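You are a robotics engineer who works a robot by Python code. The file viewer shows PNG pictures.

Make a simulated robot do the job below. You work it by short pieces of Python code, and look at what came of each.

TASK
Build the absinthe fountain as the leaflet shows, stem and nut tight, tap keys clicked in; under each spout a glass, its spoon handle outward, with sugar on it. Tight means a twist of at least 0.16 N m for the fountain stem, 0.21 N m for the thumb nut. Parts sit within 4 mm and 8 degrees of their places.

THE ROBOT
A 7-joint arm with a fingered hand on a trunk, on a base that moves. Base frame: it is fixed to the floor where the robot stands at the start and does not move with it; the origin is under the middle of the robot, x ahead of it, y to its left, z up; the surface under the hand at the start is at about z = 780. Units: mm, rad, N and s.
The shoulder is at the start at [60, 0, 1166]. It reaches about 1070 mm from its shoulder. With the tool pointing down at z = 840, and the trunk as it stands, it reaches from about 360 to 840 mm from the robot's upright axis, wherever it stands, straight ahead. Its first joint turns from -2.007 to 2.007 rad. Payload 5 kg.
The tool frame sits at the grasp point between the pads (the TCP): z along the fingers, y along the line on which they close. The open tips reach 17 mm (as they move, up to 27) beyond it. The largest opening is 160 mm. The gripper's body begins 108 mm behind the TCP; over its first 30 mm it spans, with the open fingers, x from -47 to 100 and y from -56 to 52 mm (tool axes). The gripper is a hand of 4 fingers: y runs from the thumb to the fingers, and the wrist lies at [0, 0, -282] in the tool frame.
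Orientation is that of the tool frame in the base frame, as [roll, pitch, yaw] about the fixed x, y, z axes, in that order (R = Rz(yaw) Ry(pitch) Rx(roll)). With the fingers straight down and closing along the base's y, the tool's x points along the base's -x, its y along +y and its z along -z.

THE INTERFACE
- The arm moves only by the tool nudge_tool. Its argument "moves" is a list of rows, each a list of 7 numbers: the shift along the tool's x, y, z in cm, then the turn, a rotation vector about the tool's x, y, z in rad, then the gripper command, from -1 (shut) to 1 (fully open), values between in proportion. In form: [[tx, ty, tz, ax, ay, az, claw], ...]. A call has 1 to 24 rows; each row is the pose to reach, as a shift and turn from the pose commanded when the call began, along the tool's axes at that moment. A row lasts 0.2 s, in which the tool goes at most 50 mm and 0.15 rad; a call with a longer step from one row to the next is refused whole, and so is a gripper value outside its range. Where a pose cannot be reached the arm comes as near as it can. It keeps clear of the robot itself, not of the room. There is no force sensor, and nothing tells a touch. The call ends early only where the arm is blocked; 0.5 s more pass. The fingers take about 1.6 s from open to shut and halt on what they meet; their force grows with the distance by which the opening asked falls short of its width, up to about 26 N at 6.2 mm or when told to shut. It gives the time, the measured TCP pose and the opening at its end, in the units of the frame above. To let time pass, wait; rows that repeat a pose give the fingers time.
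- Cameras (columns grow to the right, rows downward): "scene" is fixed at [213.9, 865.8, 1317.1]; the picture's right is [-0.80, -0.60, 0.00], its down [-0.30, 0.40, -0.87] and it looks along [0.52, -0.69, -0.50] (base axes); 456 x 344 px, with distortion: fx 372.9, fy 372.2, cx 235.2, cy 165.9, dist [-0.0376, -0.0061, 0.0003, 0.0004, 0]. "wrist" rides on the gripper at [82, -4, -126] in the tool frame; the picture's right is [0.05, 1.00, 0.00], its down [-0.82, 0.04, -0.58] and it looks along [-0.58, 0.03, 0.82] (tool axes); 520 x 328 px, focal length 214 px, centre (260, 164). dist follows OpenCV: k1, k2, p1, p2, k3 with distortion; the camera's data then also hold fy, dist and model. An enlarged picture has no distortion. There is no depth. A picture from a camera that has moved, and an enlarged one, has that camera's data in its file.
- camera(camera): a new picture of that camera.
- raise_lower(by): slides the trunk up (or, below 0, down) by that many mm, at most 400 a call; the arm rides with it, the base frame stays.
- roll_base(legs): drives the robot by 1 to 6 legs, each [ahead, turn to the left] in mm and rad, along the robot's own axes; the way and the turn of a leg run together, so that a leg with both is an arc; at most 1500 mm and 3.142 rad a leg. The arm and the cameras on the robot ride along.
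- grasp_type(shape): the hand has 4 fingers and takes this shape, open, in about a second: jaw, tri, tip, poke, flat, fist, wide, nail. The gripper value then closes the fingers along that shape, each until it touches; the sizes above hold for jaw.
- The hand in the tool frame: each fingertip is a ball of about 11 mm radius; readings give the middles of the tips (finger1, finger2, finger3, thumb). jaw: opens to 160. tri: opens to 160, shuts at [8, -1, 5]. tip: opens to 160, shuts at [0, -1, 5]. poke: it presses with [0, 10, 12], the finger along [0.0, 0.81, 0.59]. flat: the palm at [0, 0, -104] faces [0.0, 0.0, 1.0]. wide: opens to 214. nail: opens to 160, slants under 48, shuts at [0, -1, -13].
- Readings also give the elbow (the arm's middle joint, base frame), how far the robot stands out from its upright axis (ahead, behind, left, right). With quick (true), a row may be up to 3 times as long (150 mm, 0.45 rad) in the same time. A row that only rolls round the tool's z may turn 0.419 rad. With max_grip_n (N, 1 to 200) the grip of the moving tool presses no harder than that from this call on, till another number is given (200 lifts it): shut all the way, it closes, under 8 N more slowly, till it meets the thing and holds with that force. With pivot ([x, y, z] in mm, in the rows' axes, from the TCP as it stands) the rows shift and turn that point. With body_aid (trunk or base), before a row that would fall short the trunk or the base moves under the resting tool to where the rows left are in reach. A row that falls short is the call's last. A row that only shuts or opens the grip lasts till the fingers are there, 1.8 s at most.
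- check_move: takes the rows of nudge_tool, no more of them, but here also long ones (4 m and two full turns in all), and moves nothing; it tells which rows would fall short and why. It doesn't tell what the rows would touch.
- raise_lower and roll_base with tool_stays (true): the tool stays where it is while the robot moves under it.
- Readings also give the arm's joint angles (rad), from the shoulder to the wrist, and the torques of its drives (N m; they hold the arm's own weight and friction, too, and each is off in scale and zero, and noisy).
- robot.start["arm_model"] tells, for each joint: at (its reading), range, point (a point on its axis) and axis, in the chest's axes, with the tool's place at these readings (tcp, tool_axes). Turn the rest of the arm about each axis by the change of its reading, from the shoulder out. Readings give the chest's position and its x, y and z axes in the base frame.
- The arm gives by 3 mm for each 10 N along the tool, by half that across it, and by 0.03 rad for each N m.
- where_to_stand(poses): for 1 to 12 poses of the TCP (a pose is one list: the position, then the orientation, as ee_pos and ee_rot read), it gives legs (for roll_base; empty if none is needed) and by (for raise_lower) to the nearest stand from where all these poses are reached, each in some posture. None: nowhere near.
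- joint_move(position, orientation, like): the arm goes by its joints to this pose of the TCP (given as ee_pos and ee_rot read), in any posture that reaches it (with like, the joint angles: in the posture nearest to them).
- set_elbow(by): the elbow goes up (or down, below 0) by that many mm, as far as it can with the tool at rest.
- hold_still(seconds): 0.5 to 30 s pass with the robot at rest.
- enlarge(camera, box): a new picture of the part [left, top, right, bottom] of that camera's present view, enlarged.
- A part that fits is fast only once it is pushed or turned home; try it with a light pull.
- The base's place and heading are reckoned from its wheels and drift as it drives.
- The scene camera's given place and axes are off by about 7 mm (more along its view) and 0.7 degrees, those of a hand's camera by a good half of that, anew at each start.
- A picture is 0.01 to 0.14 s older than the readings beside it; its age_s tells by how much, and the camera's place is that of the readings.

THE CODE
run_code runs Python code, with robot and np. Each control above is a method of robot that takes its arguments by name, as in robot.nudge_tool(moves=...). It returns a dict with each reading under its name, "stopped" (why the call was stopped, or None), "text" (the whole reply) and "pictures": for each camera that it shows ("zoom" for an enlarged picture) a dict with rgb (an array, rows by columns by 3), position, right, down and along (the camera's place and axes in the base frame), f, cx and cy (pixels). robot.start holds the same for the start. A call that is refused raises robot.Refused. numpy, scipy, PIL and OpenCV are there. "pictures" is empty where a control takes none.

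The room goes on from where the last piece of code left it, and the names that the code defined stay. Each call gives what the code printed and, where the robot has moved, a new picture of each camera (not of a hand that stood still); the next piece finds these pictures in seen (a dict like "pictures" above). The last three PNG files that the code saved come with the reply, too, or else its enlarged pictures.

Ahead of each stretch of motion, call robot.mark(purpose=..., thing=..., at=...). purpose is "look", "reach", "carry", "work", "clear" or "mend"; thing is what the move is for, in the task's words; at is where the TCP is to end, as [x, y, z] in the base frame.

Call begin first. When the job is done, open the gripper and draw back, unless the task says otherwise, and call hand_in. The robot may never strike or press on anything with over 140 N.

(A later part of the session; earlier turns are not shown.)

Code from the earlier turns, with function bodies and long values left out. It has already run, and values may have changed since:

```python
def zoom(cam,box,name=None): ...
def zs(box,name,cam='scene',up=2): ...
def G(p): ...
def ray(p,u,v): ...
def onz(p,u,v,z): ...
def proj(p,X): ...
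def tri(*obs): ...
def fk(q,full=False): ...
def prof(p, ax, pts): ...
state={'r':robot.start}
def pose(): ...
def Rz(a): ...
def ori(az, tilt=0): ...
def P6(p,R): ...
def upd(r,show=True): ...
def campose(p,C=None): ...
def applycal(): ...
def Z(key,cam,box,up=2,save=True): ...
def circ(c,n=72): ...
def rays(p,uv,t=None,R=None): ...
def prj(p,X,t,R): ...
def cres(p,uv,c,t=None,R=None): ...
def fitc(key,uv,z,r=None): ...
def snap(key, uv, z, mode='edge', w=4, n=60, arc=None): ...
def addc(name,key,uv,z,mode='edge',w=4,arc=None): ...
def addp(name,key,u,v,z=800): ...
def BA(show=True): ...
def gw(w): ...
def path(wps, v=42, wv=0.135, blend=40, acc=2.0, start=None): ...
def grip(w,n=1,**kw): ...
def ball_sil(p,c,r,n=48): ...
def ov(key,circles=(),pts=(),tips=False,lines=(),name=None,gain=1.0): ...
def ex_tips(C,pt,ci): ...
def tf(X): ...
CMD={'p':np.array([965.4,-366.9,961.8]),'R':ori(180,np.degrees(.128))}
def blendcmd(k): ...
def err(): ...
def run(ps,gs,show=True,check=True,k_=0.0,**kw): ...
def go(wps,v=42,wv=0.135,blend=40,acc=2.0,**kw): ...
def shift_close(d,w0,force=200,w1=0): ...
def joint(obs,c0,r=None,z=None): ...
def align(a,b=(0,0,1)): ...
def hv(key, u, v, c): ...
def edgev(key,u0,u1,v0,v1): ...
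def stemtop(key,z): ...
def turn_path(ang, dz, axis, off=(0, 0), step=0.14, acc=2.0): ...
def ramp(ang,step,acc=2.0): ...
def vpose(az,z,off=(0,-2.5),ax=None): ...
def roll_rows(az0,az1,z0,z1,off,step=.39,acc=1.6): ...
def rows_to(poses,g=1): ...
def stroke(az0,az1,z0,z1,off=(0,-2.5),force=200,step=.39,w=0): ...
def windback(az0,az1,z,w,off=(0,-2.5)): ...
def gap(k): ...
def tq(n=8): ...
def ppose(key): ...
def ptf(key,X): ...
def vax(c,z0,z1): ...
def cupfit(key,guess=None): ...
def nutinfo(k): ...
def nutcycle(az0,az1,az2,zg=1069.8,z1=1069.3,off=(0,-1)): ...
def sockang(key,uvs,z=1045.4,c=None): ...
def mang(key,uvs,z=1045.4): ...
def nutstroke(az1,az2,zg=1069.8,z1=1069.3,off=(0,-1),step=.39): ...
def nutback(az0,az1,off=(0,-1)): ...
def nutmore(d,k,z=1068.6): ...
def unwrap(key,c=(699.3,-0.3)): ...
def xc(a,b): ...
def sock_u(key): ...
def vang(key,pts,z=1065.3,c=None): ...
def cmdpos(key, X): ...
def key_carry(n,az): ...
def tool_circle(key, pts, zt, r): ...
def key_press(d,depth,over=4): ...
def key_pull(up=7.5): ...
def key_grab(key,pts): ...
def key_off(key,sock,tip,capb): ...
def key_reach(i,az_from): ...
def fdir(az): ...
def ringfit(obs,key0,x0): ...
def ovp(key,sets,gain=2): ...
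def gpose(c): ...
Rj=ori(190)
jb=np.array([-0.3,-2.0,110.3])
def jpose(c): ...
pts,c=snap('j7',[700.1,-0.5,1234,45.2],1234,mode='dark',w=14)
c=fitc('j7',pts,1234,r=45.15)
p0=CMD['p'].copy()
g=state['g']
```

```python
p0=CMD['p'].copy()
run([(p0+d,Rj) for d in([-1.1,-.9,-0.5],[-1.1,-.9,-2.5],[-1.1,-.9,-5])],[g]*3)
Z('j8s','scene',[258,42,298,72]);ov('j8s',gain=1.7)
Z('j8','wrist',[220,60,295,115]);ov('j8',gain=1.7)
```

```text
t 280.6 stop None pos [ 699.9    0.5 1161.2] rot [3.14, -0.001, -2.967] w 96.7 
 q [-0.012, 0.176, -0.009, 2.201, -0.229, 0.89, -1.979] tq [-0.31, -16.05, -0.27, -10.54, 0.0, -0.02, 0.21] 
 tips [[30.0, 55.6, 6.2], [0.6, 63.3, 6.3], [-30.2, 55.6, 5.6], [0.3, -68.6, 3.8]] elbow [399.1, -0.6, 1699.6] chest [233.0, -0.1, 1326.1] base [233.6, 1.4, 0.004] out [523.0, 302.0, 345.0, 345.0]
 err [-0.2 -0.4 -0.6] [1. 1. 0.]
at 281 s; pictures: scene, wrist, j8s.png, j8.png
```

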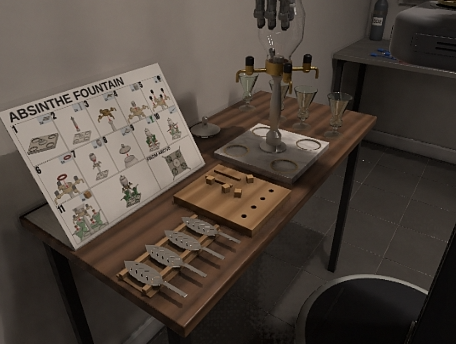

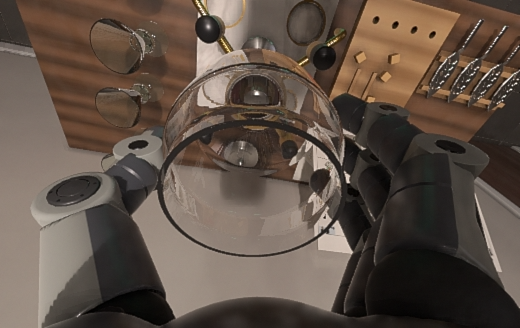

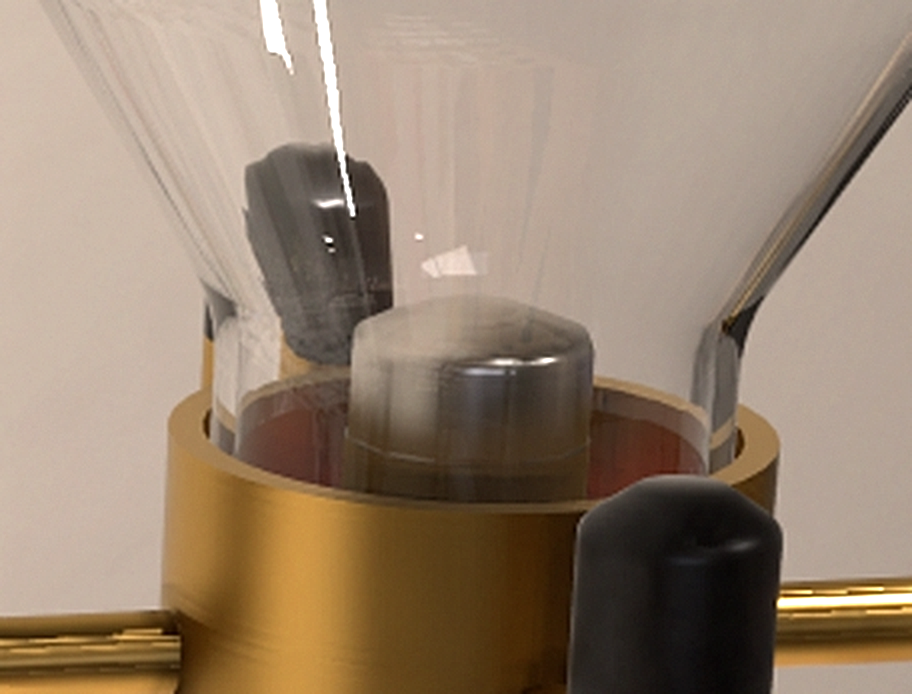

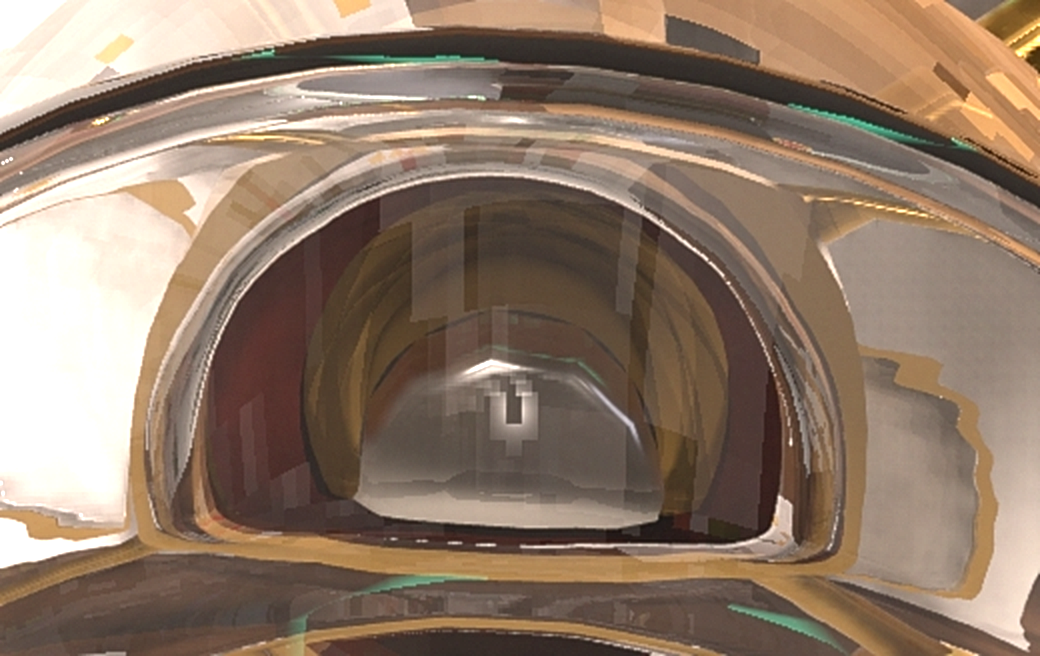

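```python
p0=CMD['p'].copy()
run([(np.array([p0[0],p0[1]+0.3,z]),Rj) for z in(1158,1154,1151,1149.3)],[g]*4)
Z('j9s','scene',[258,42,298,72]);ov('j9s',gain=1.7)
Z('j9','wrist',[130,10,390,270])
pts,c=snap('j9',[700.1,-0.5,1200.5,45.2],1200.5,mode='dark',w=14);c=fitc('j9',pts,1200,r=45.15);print('rim',c,ptf('j9',c))
```

```text
t 281.7 stop None pos [ 699.6   -0.4 1149.7] rot [3.14, 0.001, -2.967] w 96.6 
 q [-0.01, 0.195, -0.007, 2.213, -0.218, 0.853, -1.97] tq [-0.66, -13.69, 0.67, -7.68, 0.24, 0.03, 0.14] 
 tips [[30.0, 55.6, 6.2], [0.6, 63.3, 6.3], [-30.2, 55.6, 5.6], [0.3, -68.6, 3.8]] elbow [406.6, 1.0, 1697.6] chest [232.4, -0.3, 1326.2] base [233.6, 1.4, 0.004] out [521.0, 302.0, 345.0, 345.0]
 err [-0.5 -1.6  0.4] [ 2. -1.  0.]
rim [ 700.046   -0.689 1202.599   45.15 ] [  0.126  -1.874 -50.301]
at 282 s; pictures: scene, wrist, j9s.png, j9.png
```

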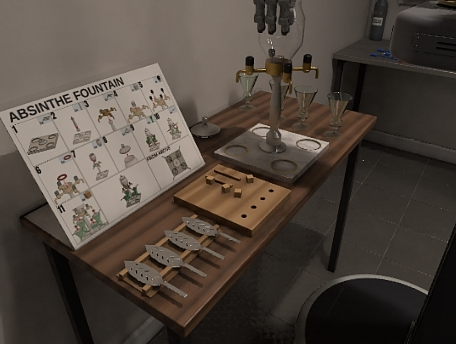

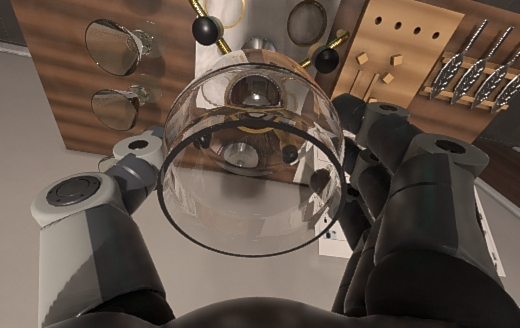

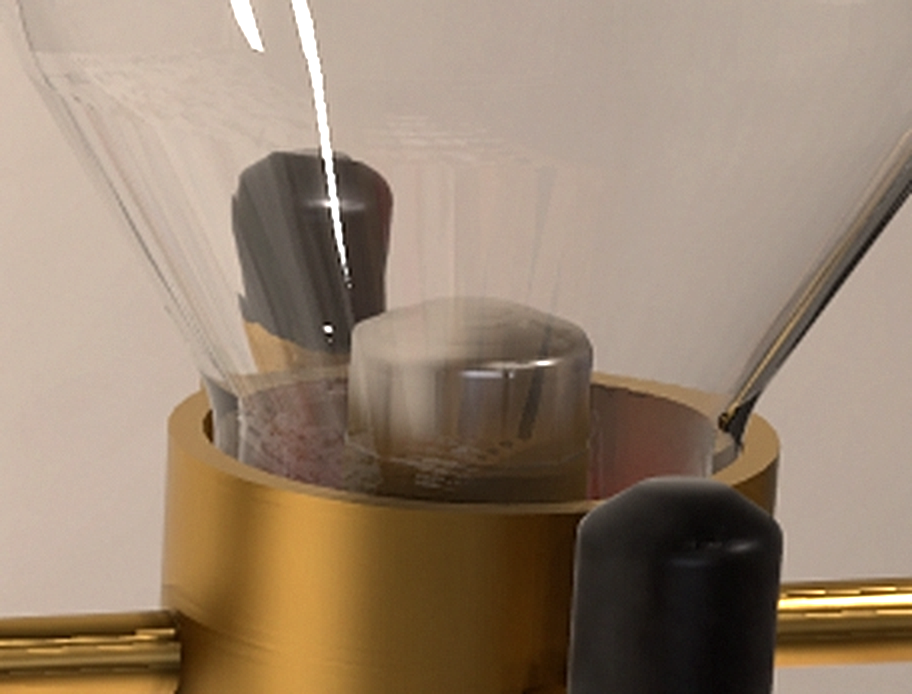

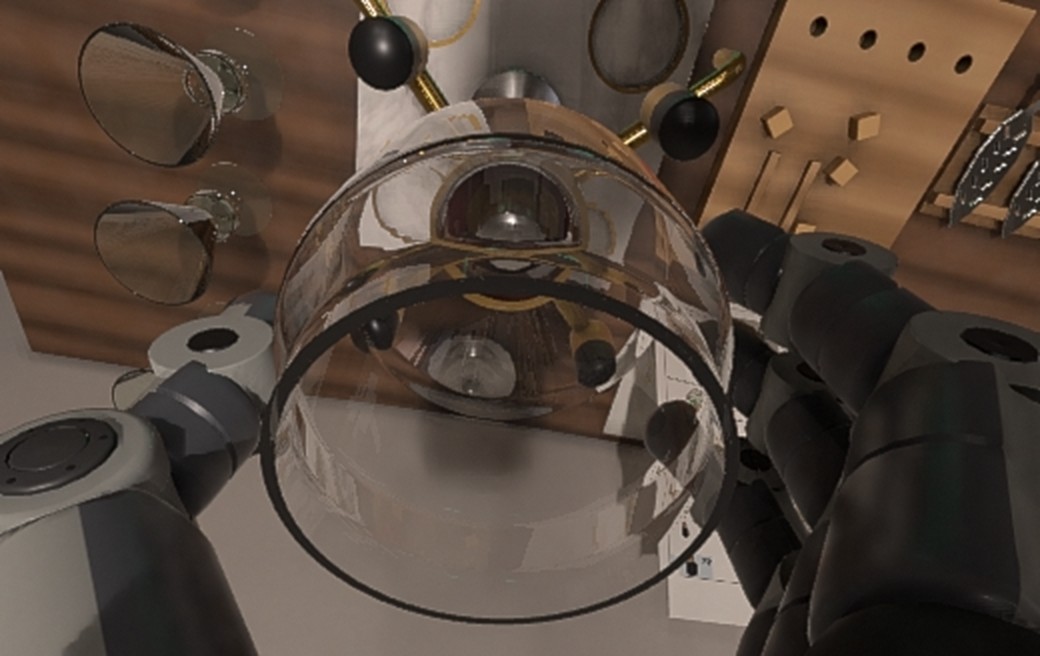

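```python
robot.mark(purpose='clear',thing='glass jar',at=[700,0,1245])
p0=CMD['p'].copy()
run([(p0+[0,0,0.8],Rj)]*2,[gw(125),gw(150)],max_grip_n=200)
print(state['r']['width'])
```

```text
t 283.9 stop None pos [ 700.    -0.4 1149.2] rot [3.14, -0.001, -2.967] w 149.1 
 q [-0.01, 0.197, -0.007, 2.211, -0.22, 0.853, -1.969] tq [-0.08, -15.31, -0.49, -9.15, 0.03, -0.01, 0.07] 
 tips [[29.9, 86.2, 6.0], [0.6, 85.9, 6.3], [-30.2, 85.9, 6.1], [0.1, -87.3, 3.9]] elbow [406.6, 1.0, 1697.6] chest [232.6, -0.1, 1326.1] base [233.6, 1.4, 0.004] out [522.0, 302.0, 345.0, 345.0]
 err [-0.1 -1.6 -0.9] [1. 1. 0.]
149.1
at 284 s; pictures: scene, wrist
```

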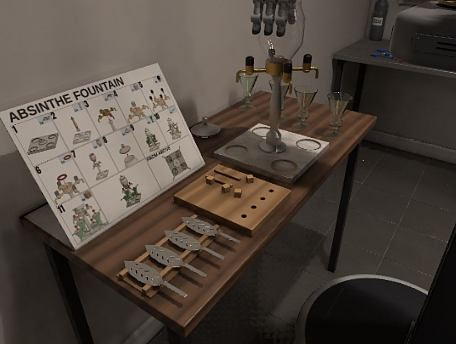

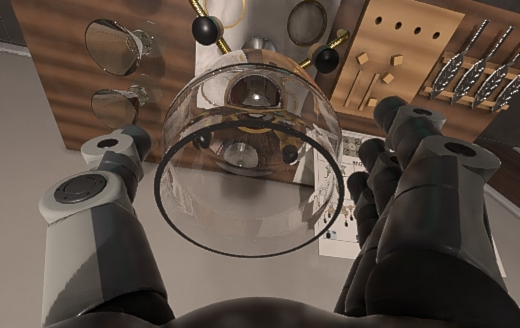

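```python
Z('j10','wrist',[130,10,390,270],save=False)
pts,c=snap('j10',[700.1,-0.7,1201.5,45.2],1201.5,mode='dark',w=14);c=fitc('j10',pts,1200,r=45.15);print('rim',c,ptf('j10',c));JR=c
LK=np.array([952.3,8.4])
robot.mark(purpose='reach',thing='lid',at=[*LK,940])
go([([700,0,1262],Rj,160),([905,6,1255],ori(188),160),([950,8,1100],ori(186),160),([951,9,940],ori(186),160)],v=45,blend=45)
def armclear(c=(700,-.7)):
    e=np.array(state['r']['elbow']);p,R=pose();w=p-282*R[:,2];a=np.linspace(0,2*np.pi,72)
    J=np.concatenate([np.c_[c[0]+r*np.cos(a),c[1]+r*np.sin(a),np.full_like(a,z)] for r,z in((46,1203),(58,1161),(58,1115),(10,1255))])
    t=np.clip((J-e)@(w-e)/((w-e)@(w-e)),0,1);d=np.linalg.norm(J-e-t[:,None]*(w-e),axis=1);return d.reshape(4,-1).min(1).round(),t[d.argmin()].round(2)
print(armclear())
Z('l1s','scene',[160,0,330,150])
```

```text
rim [ 700.725   -1.802 1202.46    45.15 ] [  0.008  -3.089 -50.622]
t 287.6 stop None pos [951.    8.7 939.4] rot [-3.141, 0.001, -3.03] w 158.4 
 q [-0.028, 1.065, -0.017, 1.312, -0.209, 0.887, -1.913] tq [0.22, -30.79, -0.49, -9.97, 0.13, -0.06, 0.15] 
 tips [[30.4, 90.3, 5.7], [-0.3, 90.4, 5.8], [-29.9, 90.3, 5.4], [0.2, -93.8, 3.7]] elbow [650.5, 6.4, 1477.8] chest [232.6, -0.1, 1325.7] base [233.6, 1.4, 0.004] out [773.0, 302.0, 345.0, 345.0]
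 err [ 0.  -0.3 -0.6] [-0. -1.  7.]
(array([147., 171., 206., 131.]), np.float64(0.48))
at 288 s; pictures: scene, wrist, l1s.png
```

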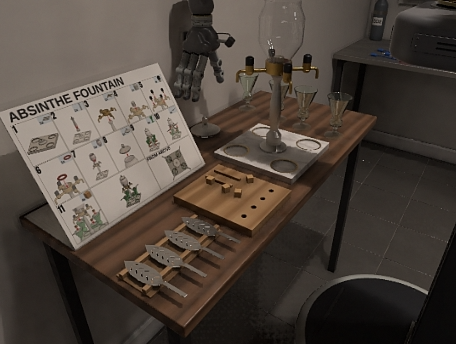

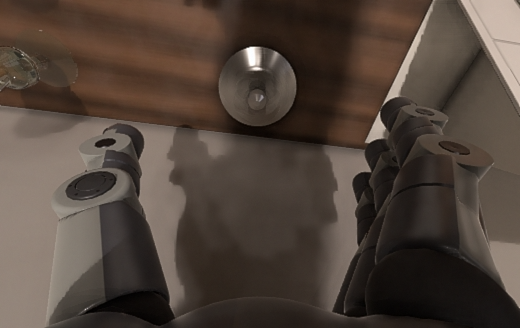

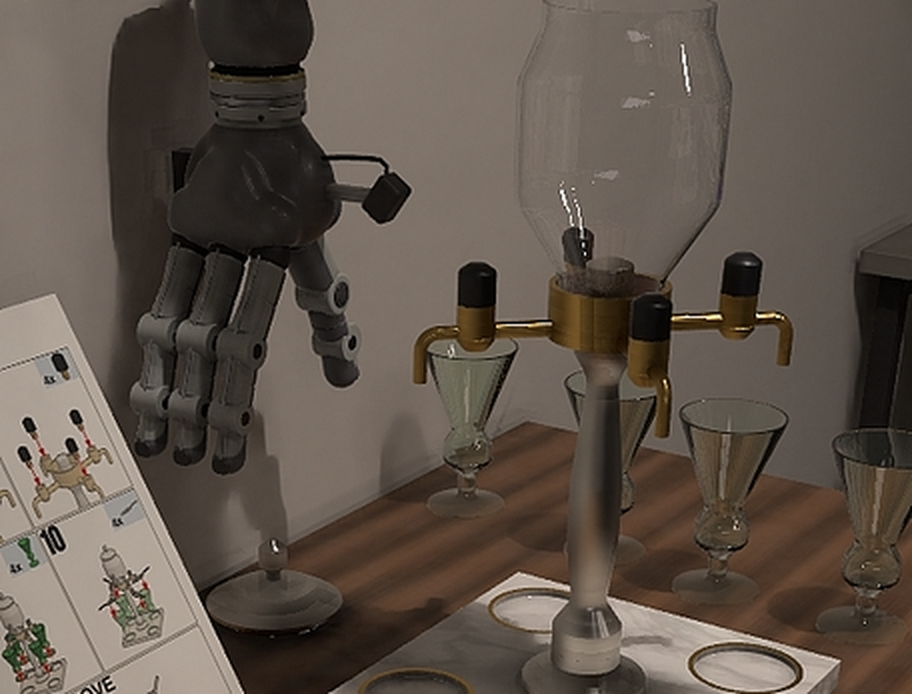

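```python
Z('l2','wrist',[205,40,310,135]);Z('l2s','scene',[180,105,226,145]);ov('l2',gain=1.6);ov('l2s',gain=2)
r=upd(robot.grasp_type(shape='tip'));state['g']=1.0
```

```text
t 288.5 stop None pos [951.1   8.9 939.9] rot [-3.141, 0.003, -3.029] w 157.8 
 q [-0.028, 1.063, -0.017, 1.316, -0.209, 0.885, -1.913] tq [0.19, -30.44, -0.91, -10.07, 0.2, 0.14, 0.18] 
 tips [[29.7, 124.0, -13.9], [-0.3, 90.4, 5.8], [-30.0, 122.6, -14.4], [0.2, -93.8, 3.7]] elbow [648.5, 9.3, 1480.3] chest [232.9, -1.7, 1324.5] base [233.6, 1.4, 0.004] out [772.0, 302.0, 345.0, 345.0]
at 288 s; pictures: scene, wrist, l2.png, l2s.png
```

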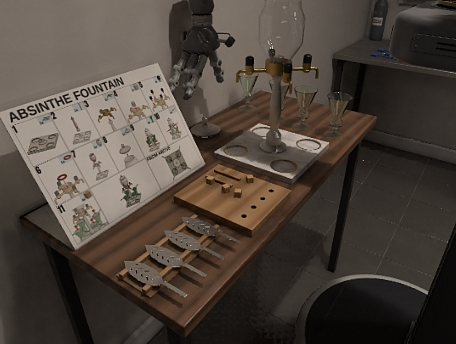

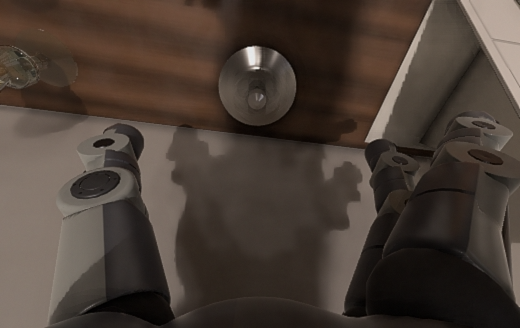

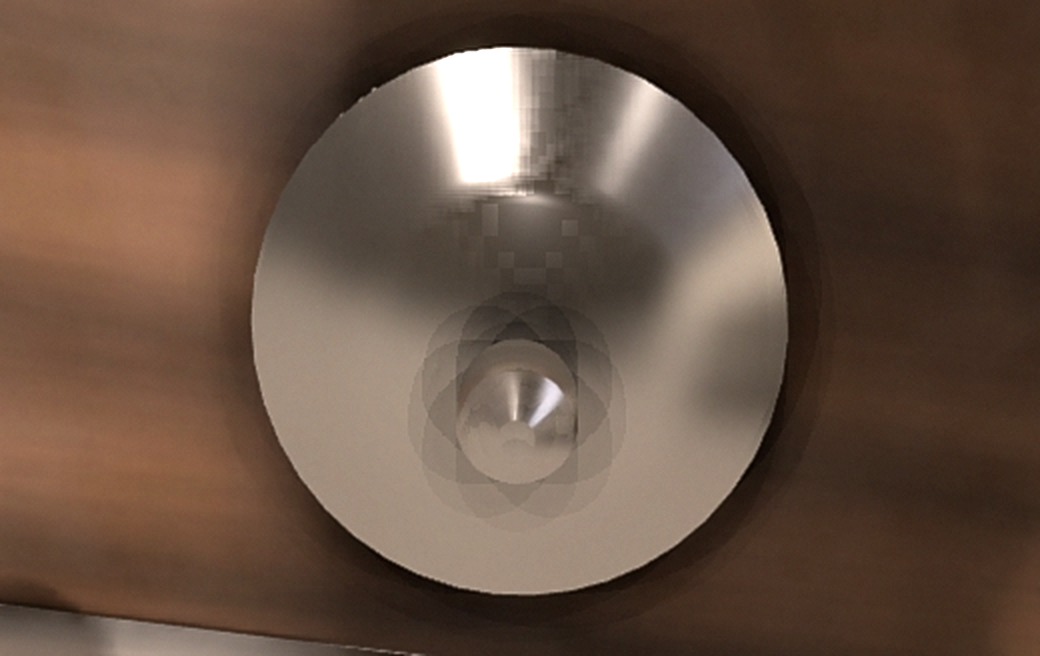

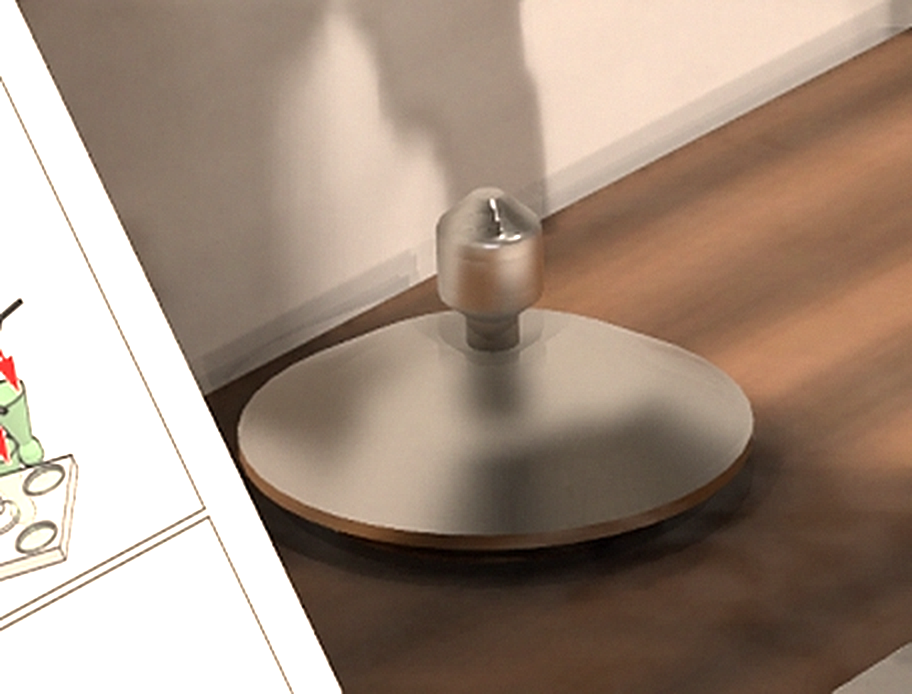

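```python
X,e=tri(('l2',517,437),('l2s',487,193));print('tip',X,e)
print(prof('l2s',X[:2],[(437,228),(543,228),(438,282),(543,282),(468,335),(520,335),(238,435),(754,418)]))
for z in (786,788,790,792):
    pts,c=snap('l2',[(252,320),(520,46),(788,320),(520,595),(330,130),(710,130)],z,w=5);print(z,c)
print(fitc('l2s',[(238,435),(754,418),(490,534),(330,505),(660,503)],790))
print(cmdpos('l2',X))
```

```text
tip [953.7   8.5 836.7] [0.0, 0.0]
[(9.6, 830.0), (-10.3, 829.4), (9.8, 819.0), (-9.9, 818.4), (4.6, 808.0), (-5.2, 807.7), (48.9, 789.7), (-49.2, 789.9)]
786 [955.12    8.758 786.     49.757]
788 [954.533   8.681 788.     49.4  ]
790 [953.946   8.603 790.     49.043]
792 [953.359   8.525 792.     48.686]
[953.833   8.062 790.     49.095]
[953.154   8.272 837.315]
at 288 s; pictures: none, as the robot has not moved
```

```python
pl=np.array([953.2,9.5,829.5]);Rl=ori(186)
robot.mark(purpose='reach',thing='lid',at=pl.tolist())
go([(pl+[0,0,40],Rl,50),(pl,Rl,34)],v=28,blend=10)
print(armclear())
Z('l3','wrist',[170,60,350,230]);Z('l3s','scene',[170,90,246,147]);ov('l3',tips=True,gain=1.6);ov('l3s',gain=2)
pts,c=snap('l3',[953.8,8.4,790,49.05],790,w=12,arc=lambda u,v:v<290);c=fitc('l3',pts,790,r=49.05);print(c,ptf('l3',c))
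```

```text
t 290.8 stop None pos [953.9   8.7 830.7] rot [-3.141, 0.003, -3.029] w 49.4 
 q [-0.03, 1.292, -0.023, 1.171, -0.171, 0.787, -1.89] tq [-0.3, -30.74, 0.14, -8.88, 0.16, 0.01, 0.25] 
 tips [[29.9, 123.4, -12.4], [0.1, 28.8, 6.4], [-29.9, 123.8, -14.1], [0.3, -45.4, 4.8]] elbow [674.2, 8.6, 1394.5] chest [232.6, -0.5, 1324.5] base [233.6, 1.4, 0.004] out [775.0, 302.0, 345.0, 345.0]
 err [ 0.7 -0.8  1.2] [-0. -3.  8.]
(array([ 84., 105., 137.,  73.]), np.float64(0.31))
[953.575   8.992 788.73   49.05 ] [ 0.691 -0.491 40.696]
at 291 s; pictures: scene, wrist, l3.png, l3s.png
```

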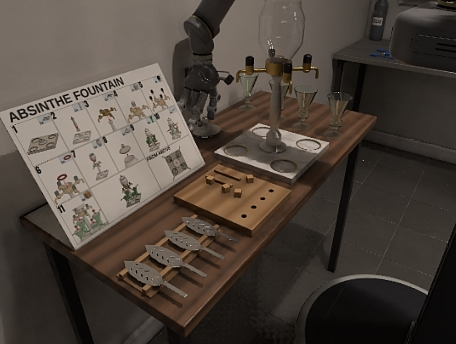

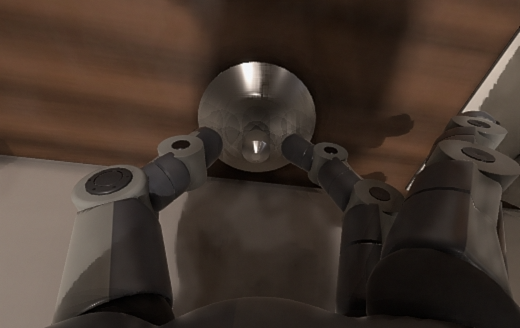

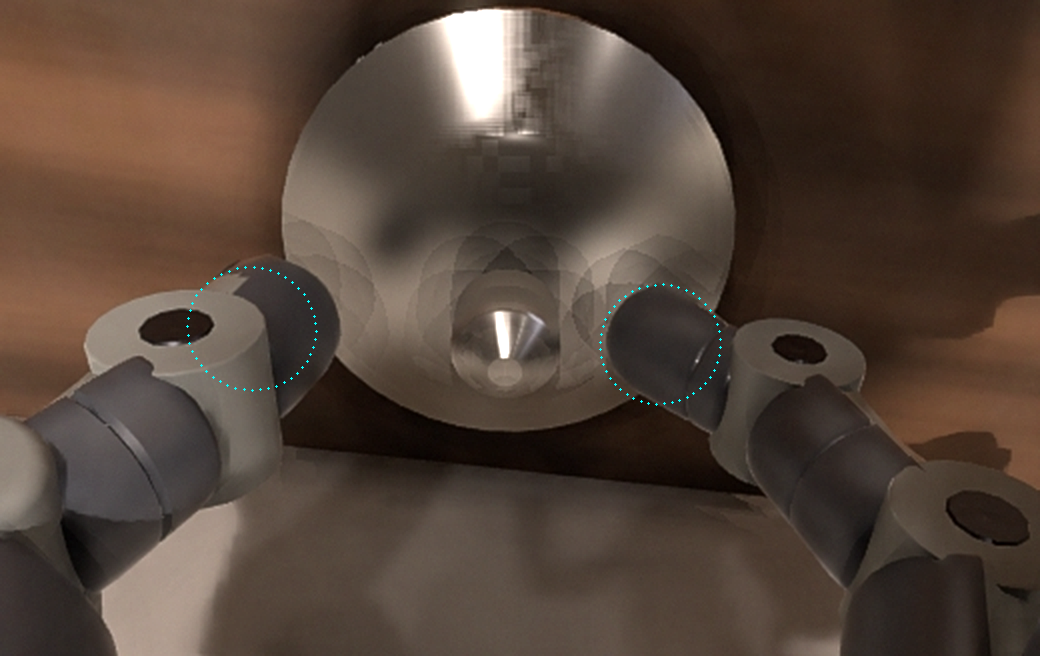

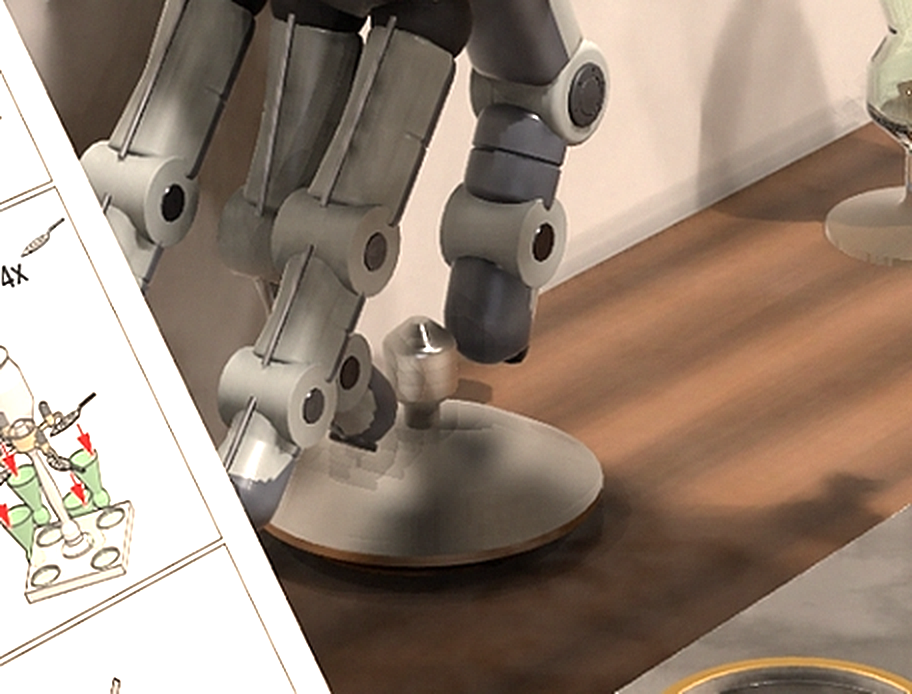

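```python
r=upd(robot.nudge_tool(moves=[[0,0,0,0,0,0,gw(27)],[0,0,0,0,0,0,-1]],max_grip_n=16));state['g']=-1
Z('l4','wrist',[170,60,350,230]);ov('l4',tips=True,gain=1.6)
pts,c=snap('l4',[953.8,8.4,790,49.05],790,w=12,arc=lambda u,v:v<270);c=fitc('l4',pts,790,r=49.05);print(c,ptf('l4',c))
```

```text
t 292.3 stop None pos [953.9   8.8 830.2] rot [-3.141, 0.003, -3.029] w 20.2 
 q [-0.028, 1.292, -0.021, 1.171, -0.171, 0.787, -1.89] tq [-0.4, -31.0, -0.53, -9.56, 0.15, 0.05, 0.19] 
 tips [[30.2, 120.3, -11.1], [0.2, 15.6, 5.6], [-29.9, 123.8, -14.1], [0.0, -22.8, 4.0]] elbow [674.2, 8.6, 1394.5] chest [232.8, -0.4, 1324.4] base [233.6, 1.4, 0.004] out [775.0, 302.0, 345.0, 345.0]
[953.676   7.233 789.024  49.05 ] [ 0.802 -2.252 40.409]
at 292 s; pictures: scene, wrist, l4.png
```

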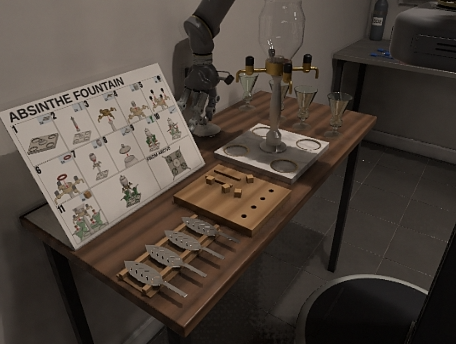

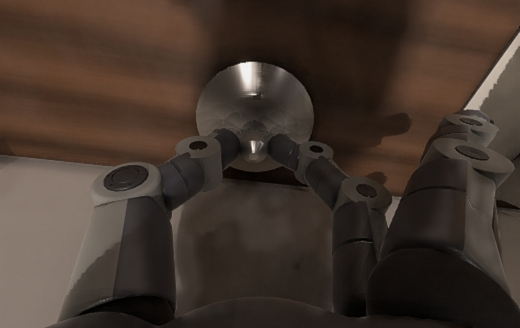

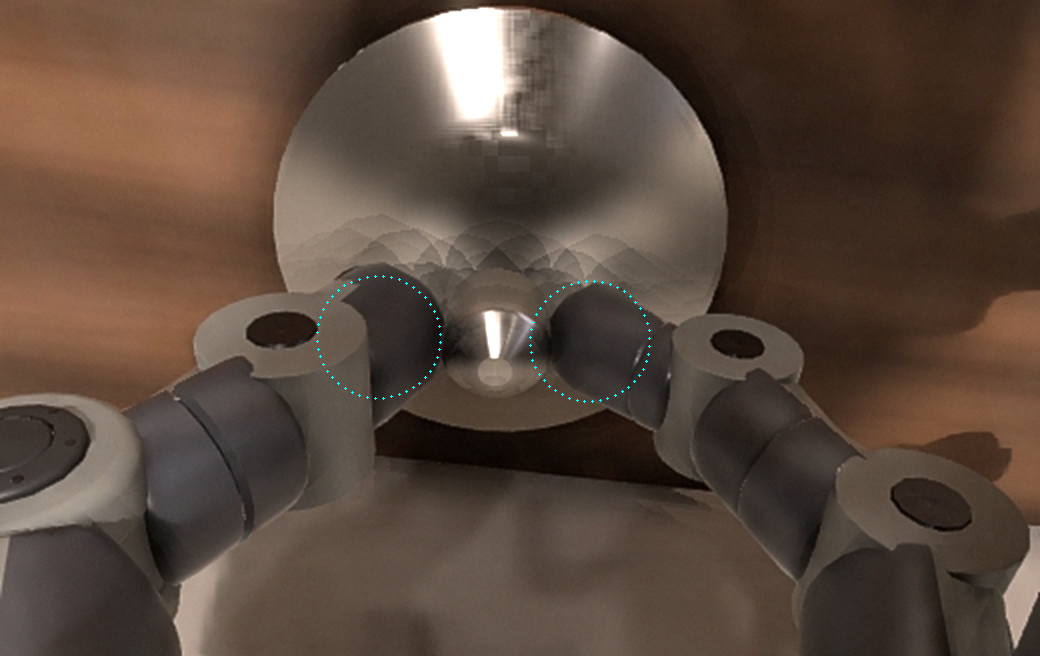

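```python
robot.mark(purpose='carry',thing='lid',at=[700.5,0,1246])
p0=CMD['p'].copy()
run([(p0+[0,0,z],Rl) for z in(1,8,25,45,60)],[-1]*5)
Z('l5','wrist',[170,60,350,230]);Z('l5s','scene',[170,80,246,137]);ov('l5',tips=True,gain=1.6);ov('l5s',gain=2)
pts,c=snap('l5',[953.7,7.2,850,49.05],850,w=12,arc=lambda u,v:v<270);c=fitc('l5',pts,850,r=49.05);print(c,ptf('l5',c))
```

```text
t 293.8 stop None pos [954.5   9.4 889.5] rot [-3.141, 0.003, -3.029] w 18.2 
 q [-0.028, 1.164, -0.019, 1.257, -0.192, 0.834, -1.901] tq [-0.45, -31.85, 0.02, -10.02, -0.06, 0.2, 0.03] 
 tips [[29.1, 98.5, 2.5], [-0.3, 14.6, 5.1], [-30.2, 97.9, 4.2], [0.0, -21.9, 2.7]] elbow [666.8, 10.5, 1440.2] chest [232.9, -0.4, 1324.4] base [233.6, 1.4, 0.004] out [775.0, 302.0, 345.0, 345.0]
 err [ 1.3 -0.1  0. ] [-0. -3.  8.]
[952.229   6.671 851.215  49.05 ] [ 0.832 -3.191 40.223]
at 294 s; pictures: scene, wrist, l5.png, l5s.png
```

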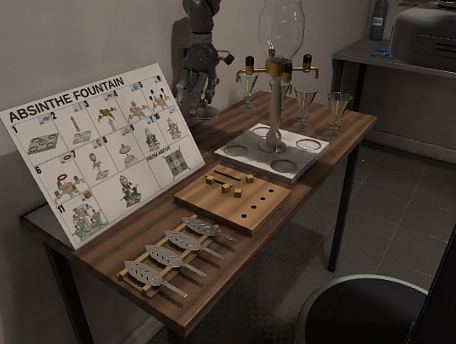

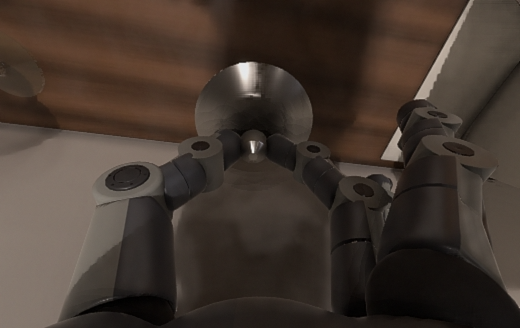

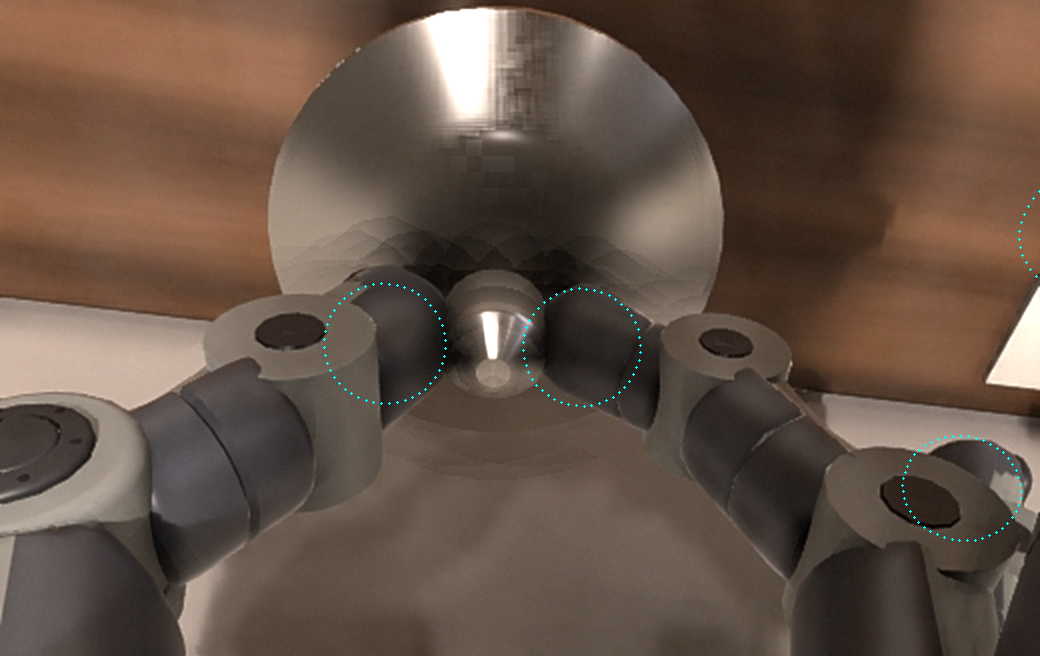

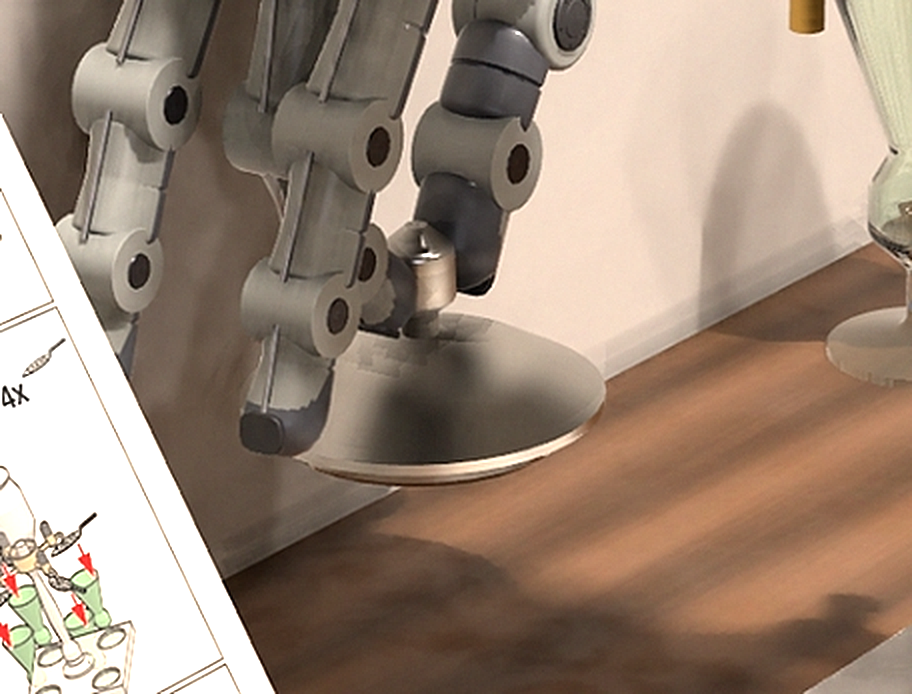

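```python
lb=np.array([0.8,-3.2,43.2])
def lpose(c): return np.array(c,float)-Rl@lb
go([([948,9,1150],Rl,None),([880,6,1308],Rl,None),(lpose([706,-1.5,1262]),Rl,None),(lpose([700.5,-1.5,1236]),Rl,None)],v=42,blend=60)
Z('l6','wrist',[180,35,340,180]);ov('l6',circles=[(700.5,-1.5,1202,45.15)],gain=1.6)
Z('l6s','scene',[245,0,321,57]);ov('l6s',circles=[(700.5,-1.5,1202,45.15)],gain=1.6)
```

```text
t 297.7 stop None pos [ 698.6    2.1 1279.1] rot [-3.141, 0.003, -3.029] w 18.2 
 q [-0.037, 0.002, -0.028, 2.063, -0.351, 1.264, -2.026] tq [-0.27, -12.25, 0.14, -12.18, 0.18, -0.1, 0.24] 
 tips [[30.2, 95.0, 4.8], [-0.3, 14.6, 5.1], [-29.7, 96.3, 5.2], [0.0, -21.9, 2.7]] elbow [332.1, -1.6, 1710.9] chest [231.7, 0.4, 1324.8] base [233.6, 1.4, 0.004] out [524.0, 302.0, 345.0, 345.0]
 err [-2.4  0.3 -0.1] [-0. -3.  8.]
at 298 s; pictures: scene, wrist, l6.png, l6s.png
```

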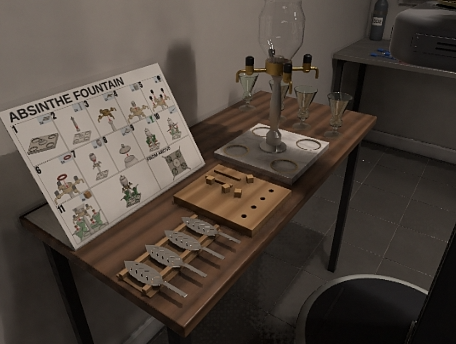

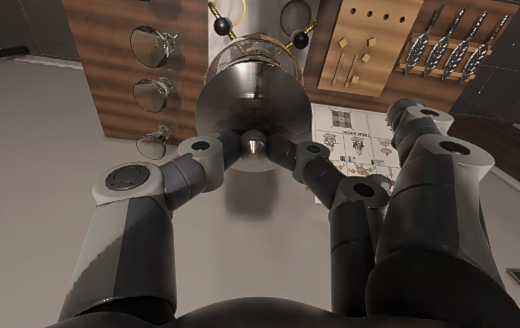

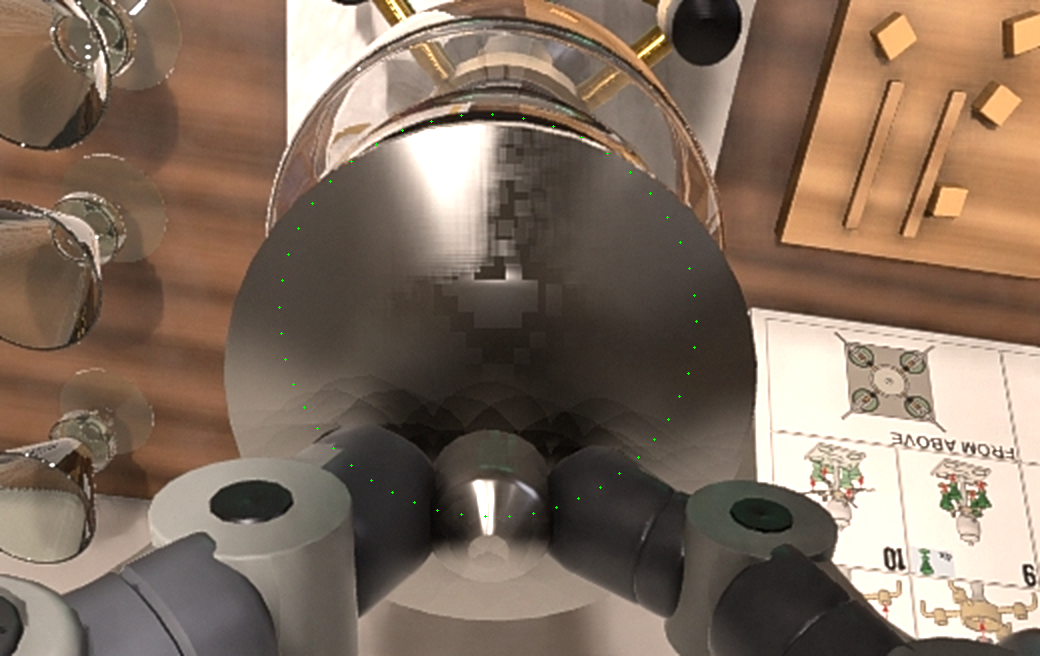

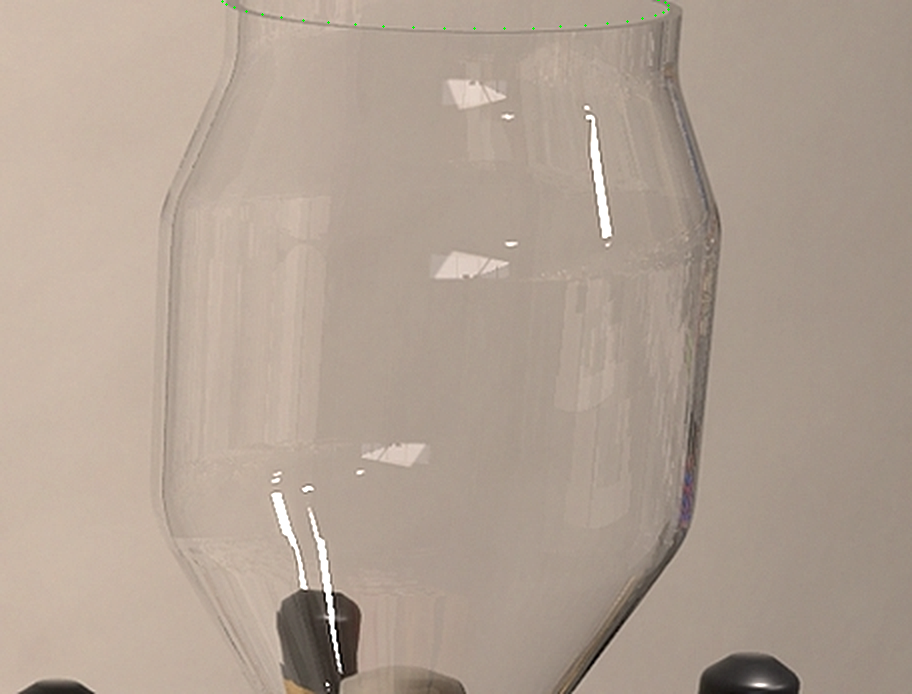

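```python
Z('l7','wrist',[195,25,315,100]);ov('l7',gain=1.6)
c=fitc('l6',[(266,225),(723,240),(300,125),(697,140),(490,17),(400,36),(600,44)],1162);print(c)
pts,cl=snap('l6',[*(ppose('l6')[0]+ppose('l6')[1]@np.array([.8,-3.2,40.2])),49.05],1239,w=6,arc=lambda u,v:250<v<420 or (v<250 and 430<u<560));cl=fitc('l6',pts,1239,r=49.05);print('lid',cl,ptf('l6',cl))
print(ppose('l6')[0])
ov('l7',circles=[(700.5,-1.5,1202,45.15),(700.5,-1.5,1162,58)],gain=1.6)
```

```text
[ 699.811   -0.818 1162.      57.172]
lid [ 698.753   -0.338 1238.887   49.05 ] [ 0.87  -3.317 40.713]
[ 699.066    2.955 1279.61 ]
at 298 s; pictures: l7.png
```

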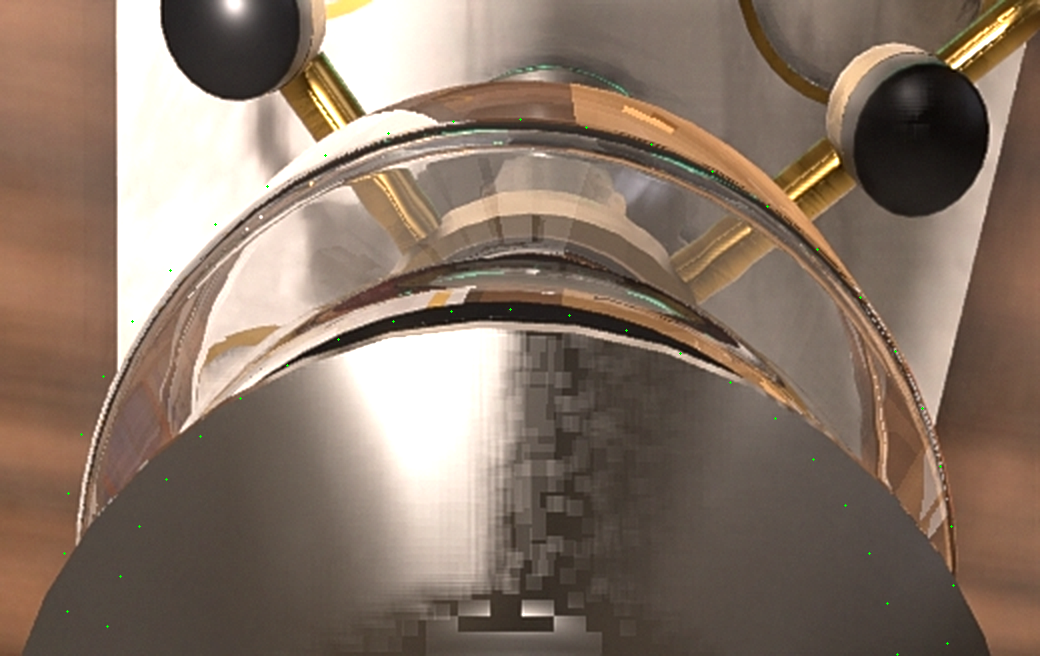

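```python
p0=CMD['p'].copy();xy=p0[:2]+[0.9,-0.3]
run([(np.array([*xy,z]),Rl) for z in(1272,1262,1255,1251.5)],[-1]*4)
Z('l8','wrist',[180,35,340,180]);Z('l8s','scene',[245,0,321,57]);ov('l8s',gain=1.6)
pp,RR=ppose('l8');pts,cl=snap('l8',[*(pp+RR@np.array([.85,-3.3,40.5])),49.05],pp[2]-40.5,w=6,arc=lambda u,v:250<v<420 or (v<250 and 430<u<560));cl=fitc('l8',pts,pp[2]-40.5,r=49.05);print('lid',cl,ptf('l8',cl))
ov('l8',circles=[(700.3,-.8,1162,57.2)],gain=1.6)
```

```text
t 298.8 stop None pos [ 700.9    2.5 1250.5] rot [-3.141, 0.001, -3.029] w 18.2 
 q [-0.035, 0.038, -0.03, 2.1, -0.321, 1.176, -2.0] tq [0.2, -13.47, -0.48, -11.09, 0.19, -0.15, 0.06] 
 tips [[30.2, 95.0, 4.8], [-0.3, 14.6, 5.1], [-29.7, 96.3, 5.2], [0.0, -21.9, 2.7]] elbow [346.4, 0.2, 1709.8] chest [231.8, 0.3, 1324.8] base [233.6, 1.4, 0.004] out [525.0, 302.0, 345.0, 345.0]
 err [-1.  1. -1.] [-0. -1.  8.]
lid [ 700.573   -3.018 1211.036   49.05 ] [ 0.67  -3.288 40.097]
at 299 s; pictures: scene, wrist, l8s.png, l8.png
```

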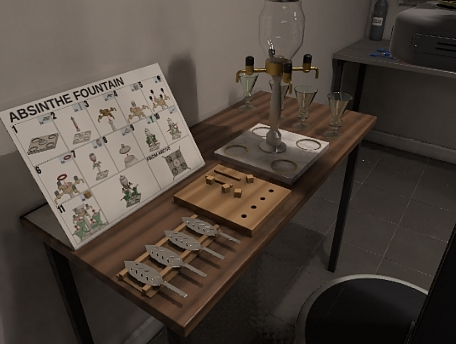

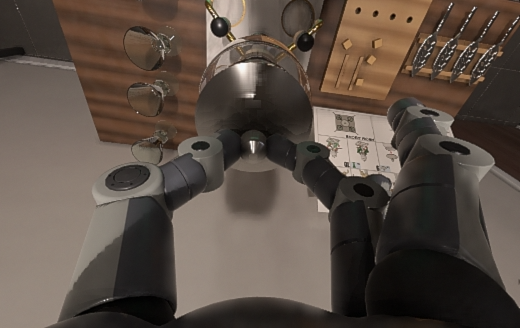

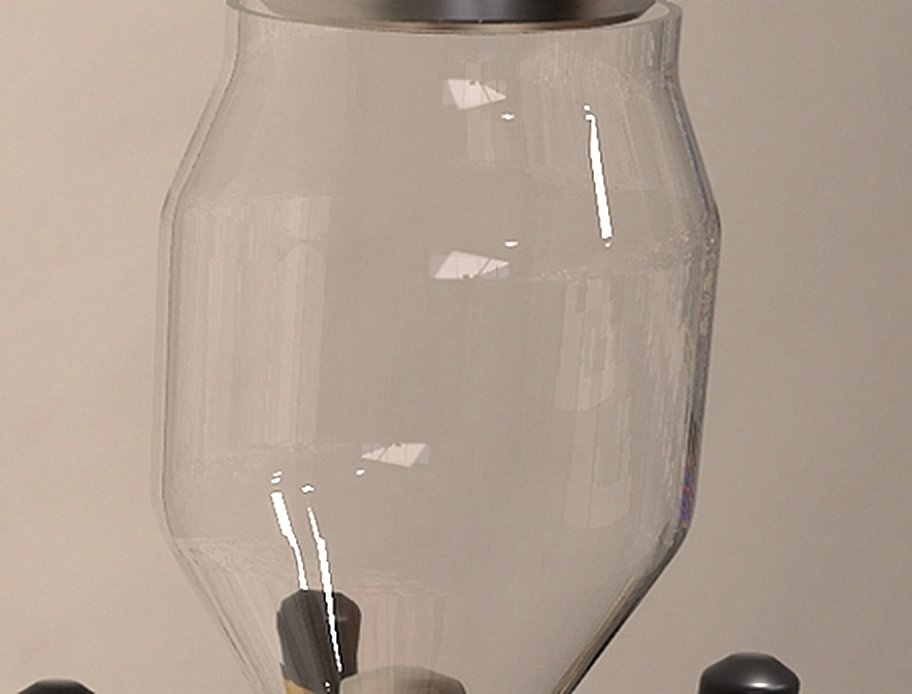

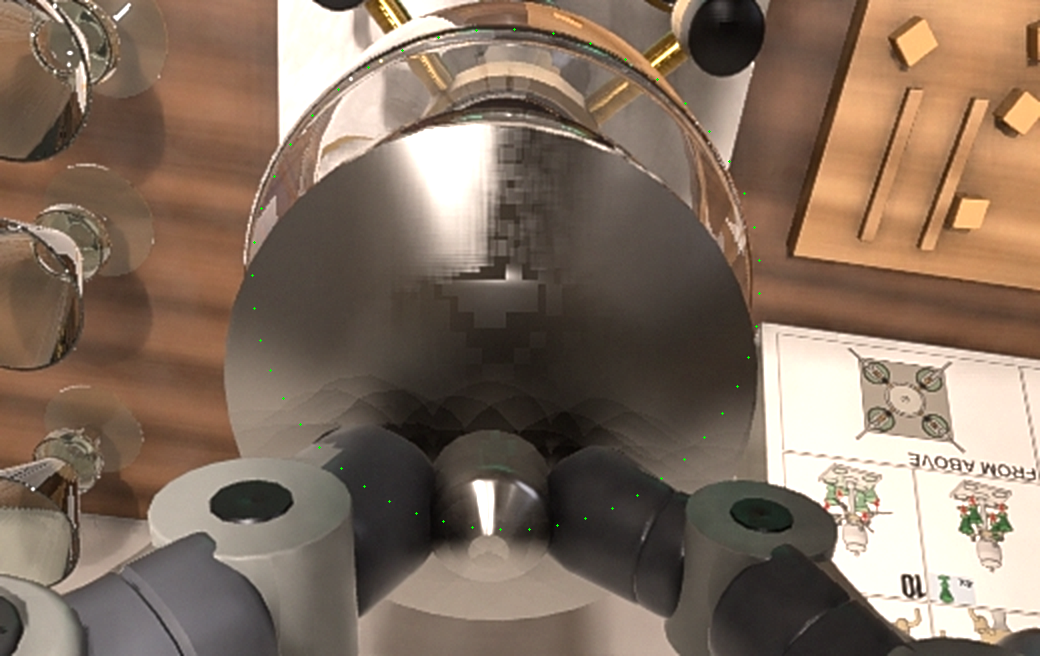

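```python
run([(np.array([xy[0],xy[1]+0.3,z]),Rl) for z in(1248,1245.5,1244.3)],[-1]*3)
Z('l9s','scene',[245,0,321,57]);ov('l9s',gain=1.6)
```

```text
t 299.9 stop None pos [ 700.8    3.  1244.4] rot [-3.141, 0.003, -3.029] w 18.2 
 q [-0.035, 0.047, -0.03, 2.108, -0.312, 1.152, -1.991] tq [0.35, -12.89, -0.27, -11.74, 0.22, 0.09, 0.09] 
 tips [[30.2, 95.0, 4.8], [-0.3, 14.6, 5.1], [-29.7, 96.3, 5.2], [0.0, -21.9, 2.7]] elbow [348.9, -1.4, 1710.2] chest [231.6, 0.4, 1324.8] base [233.6, 1.4, 0.004] out [524.0, 302.0, 345.0, 345.0]
 err [-1.1  1.2  0.1] [-0. -3.  8.]
at 300 s; pictures: scene, wrist, l9s.png
```

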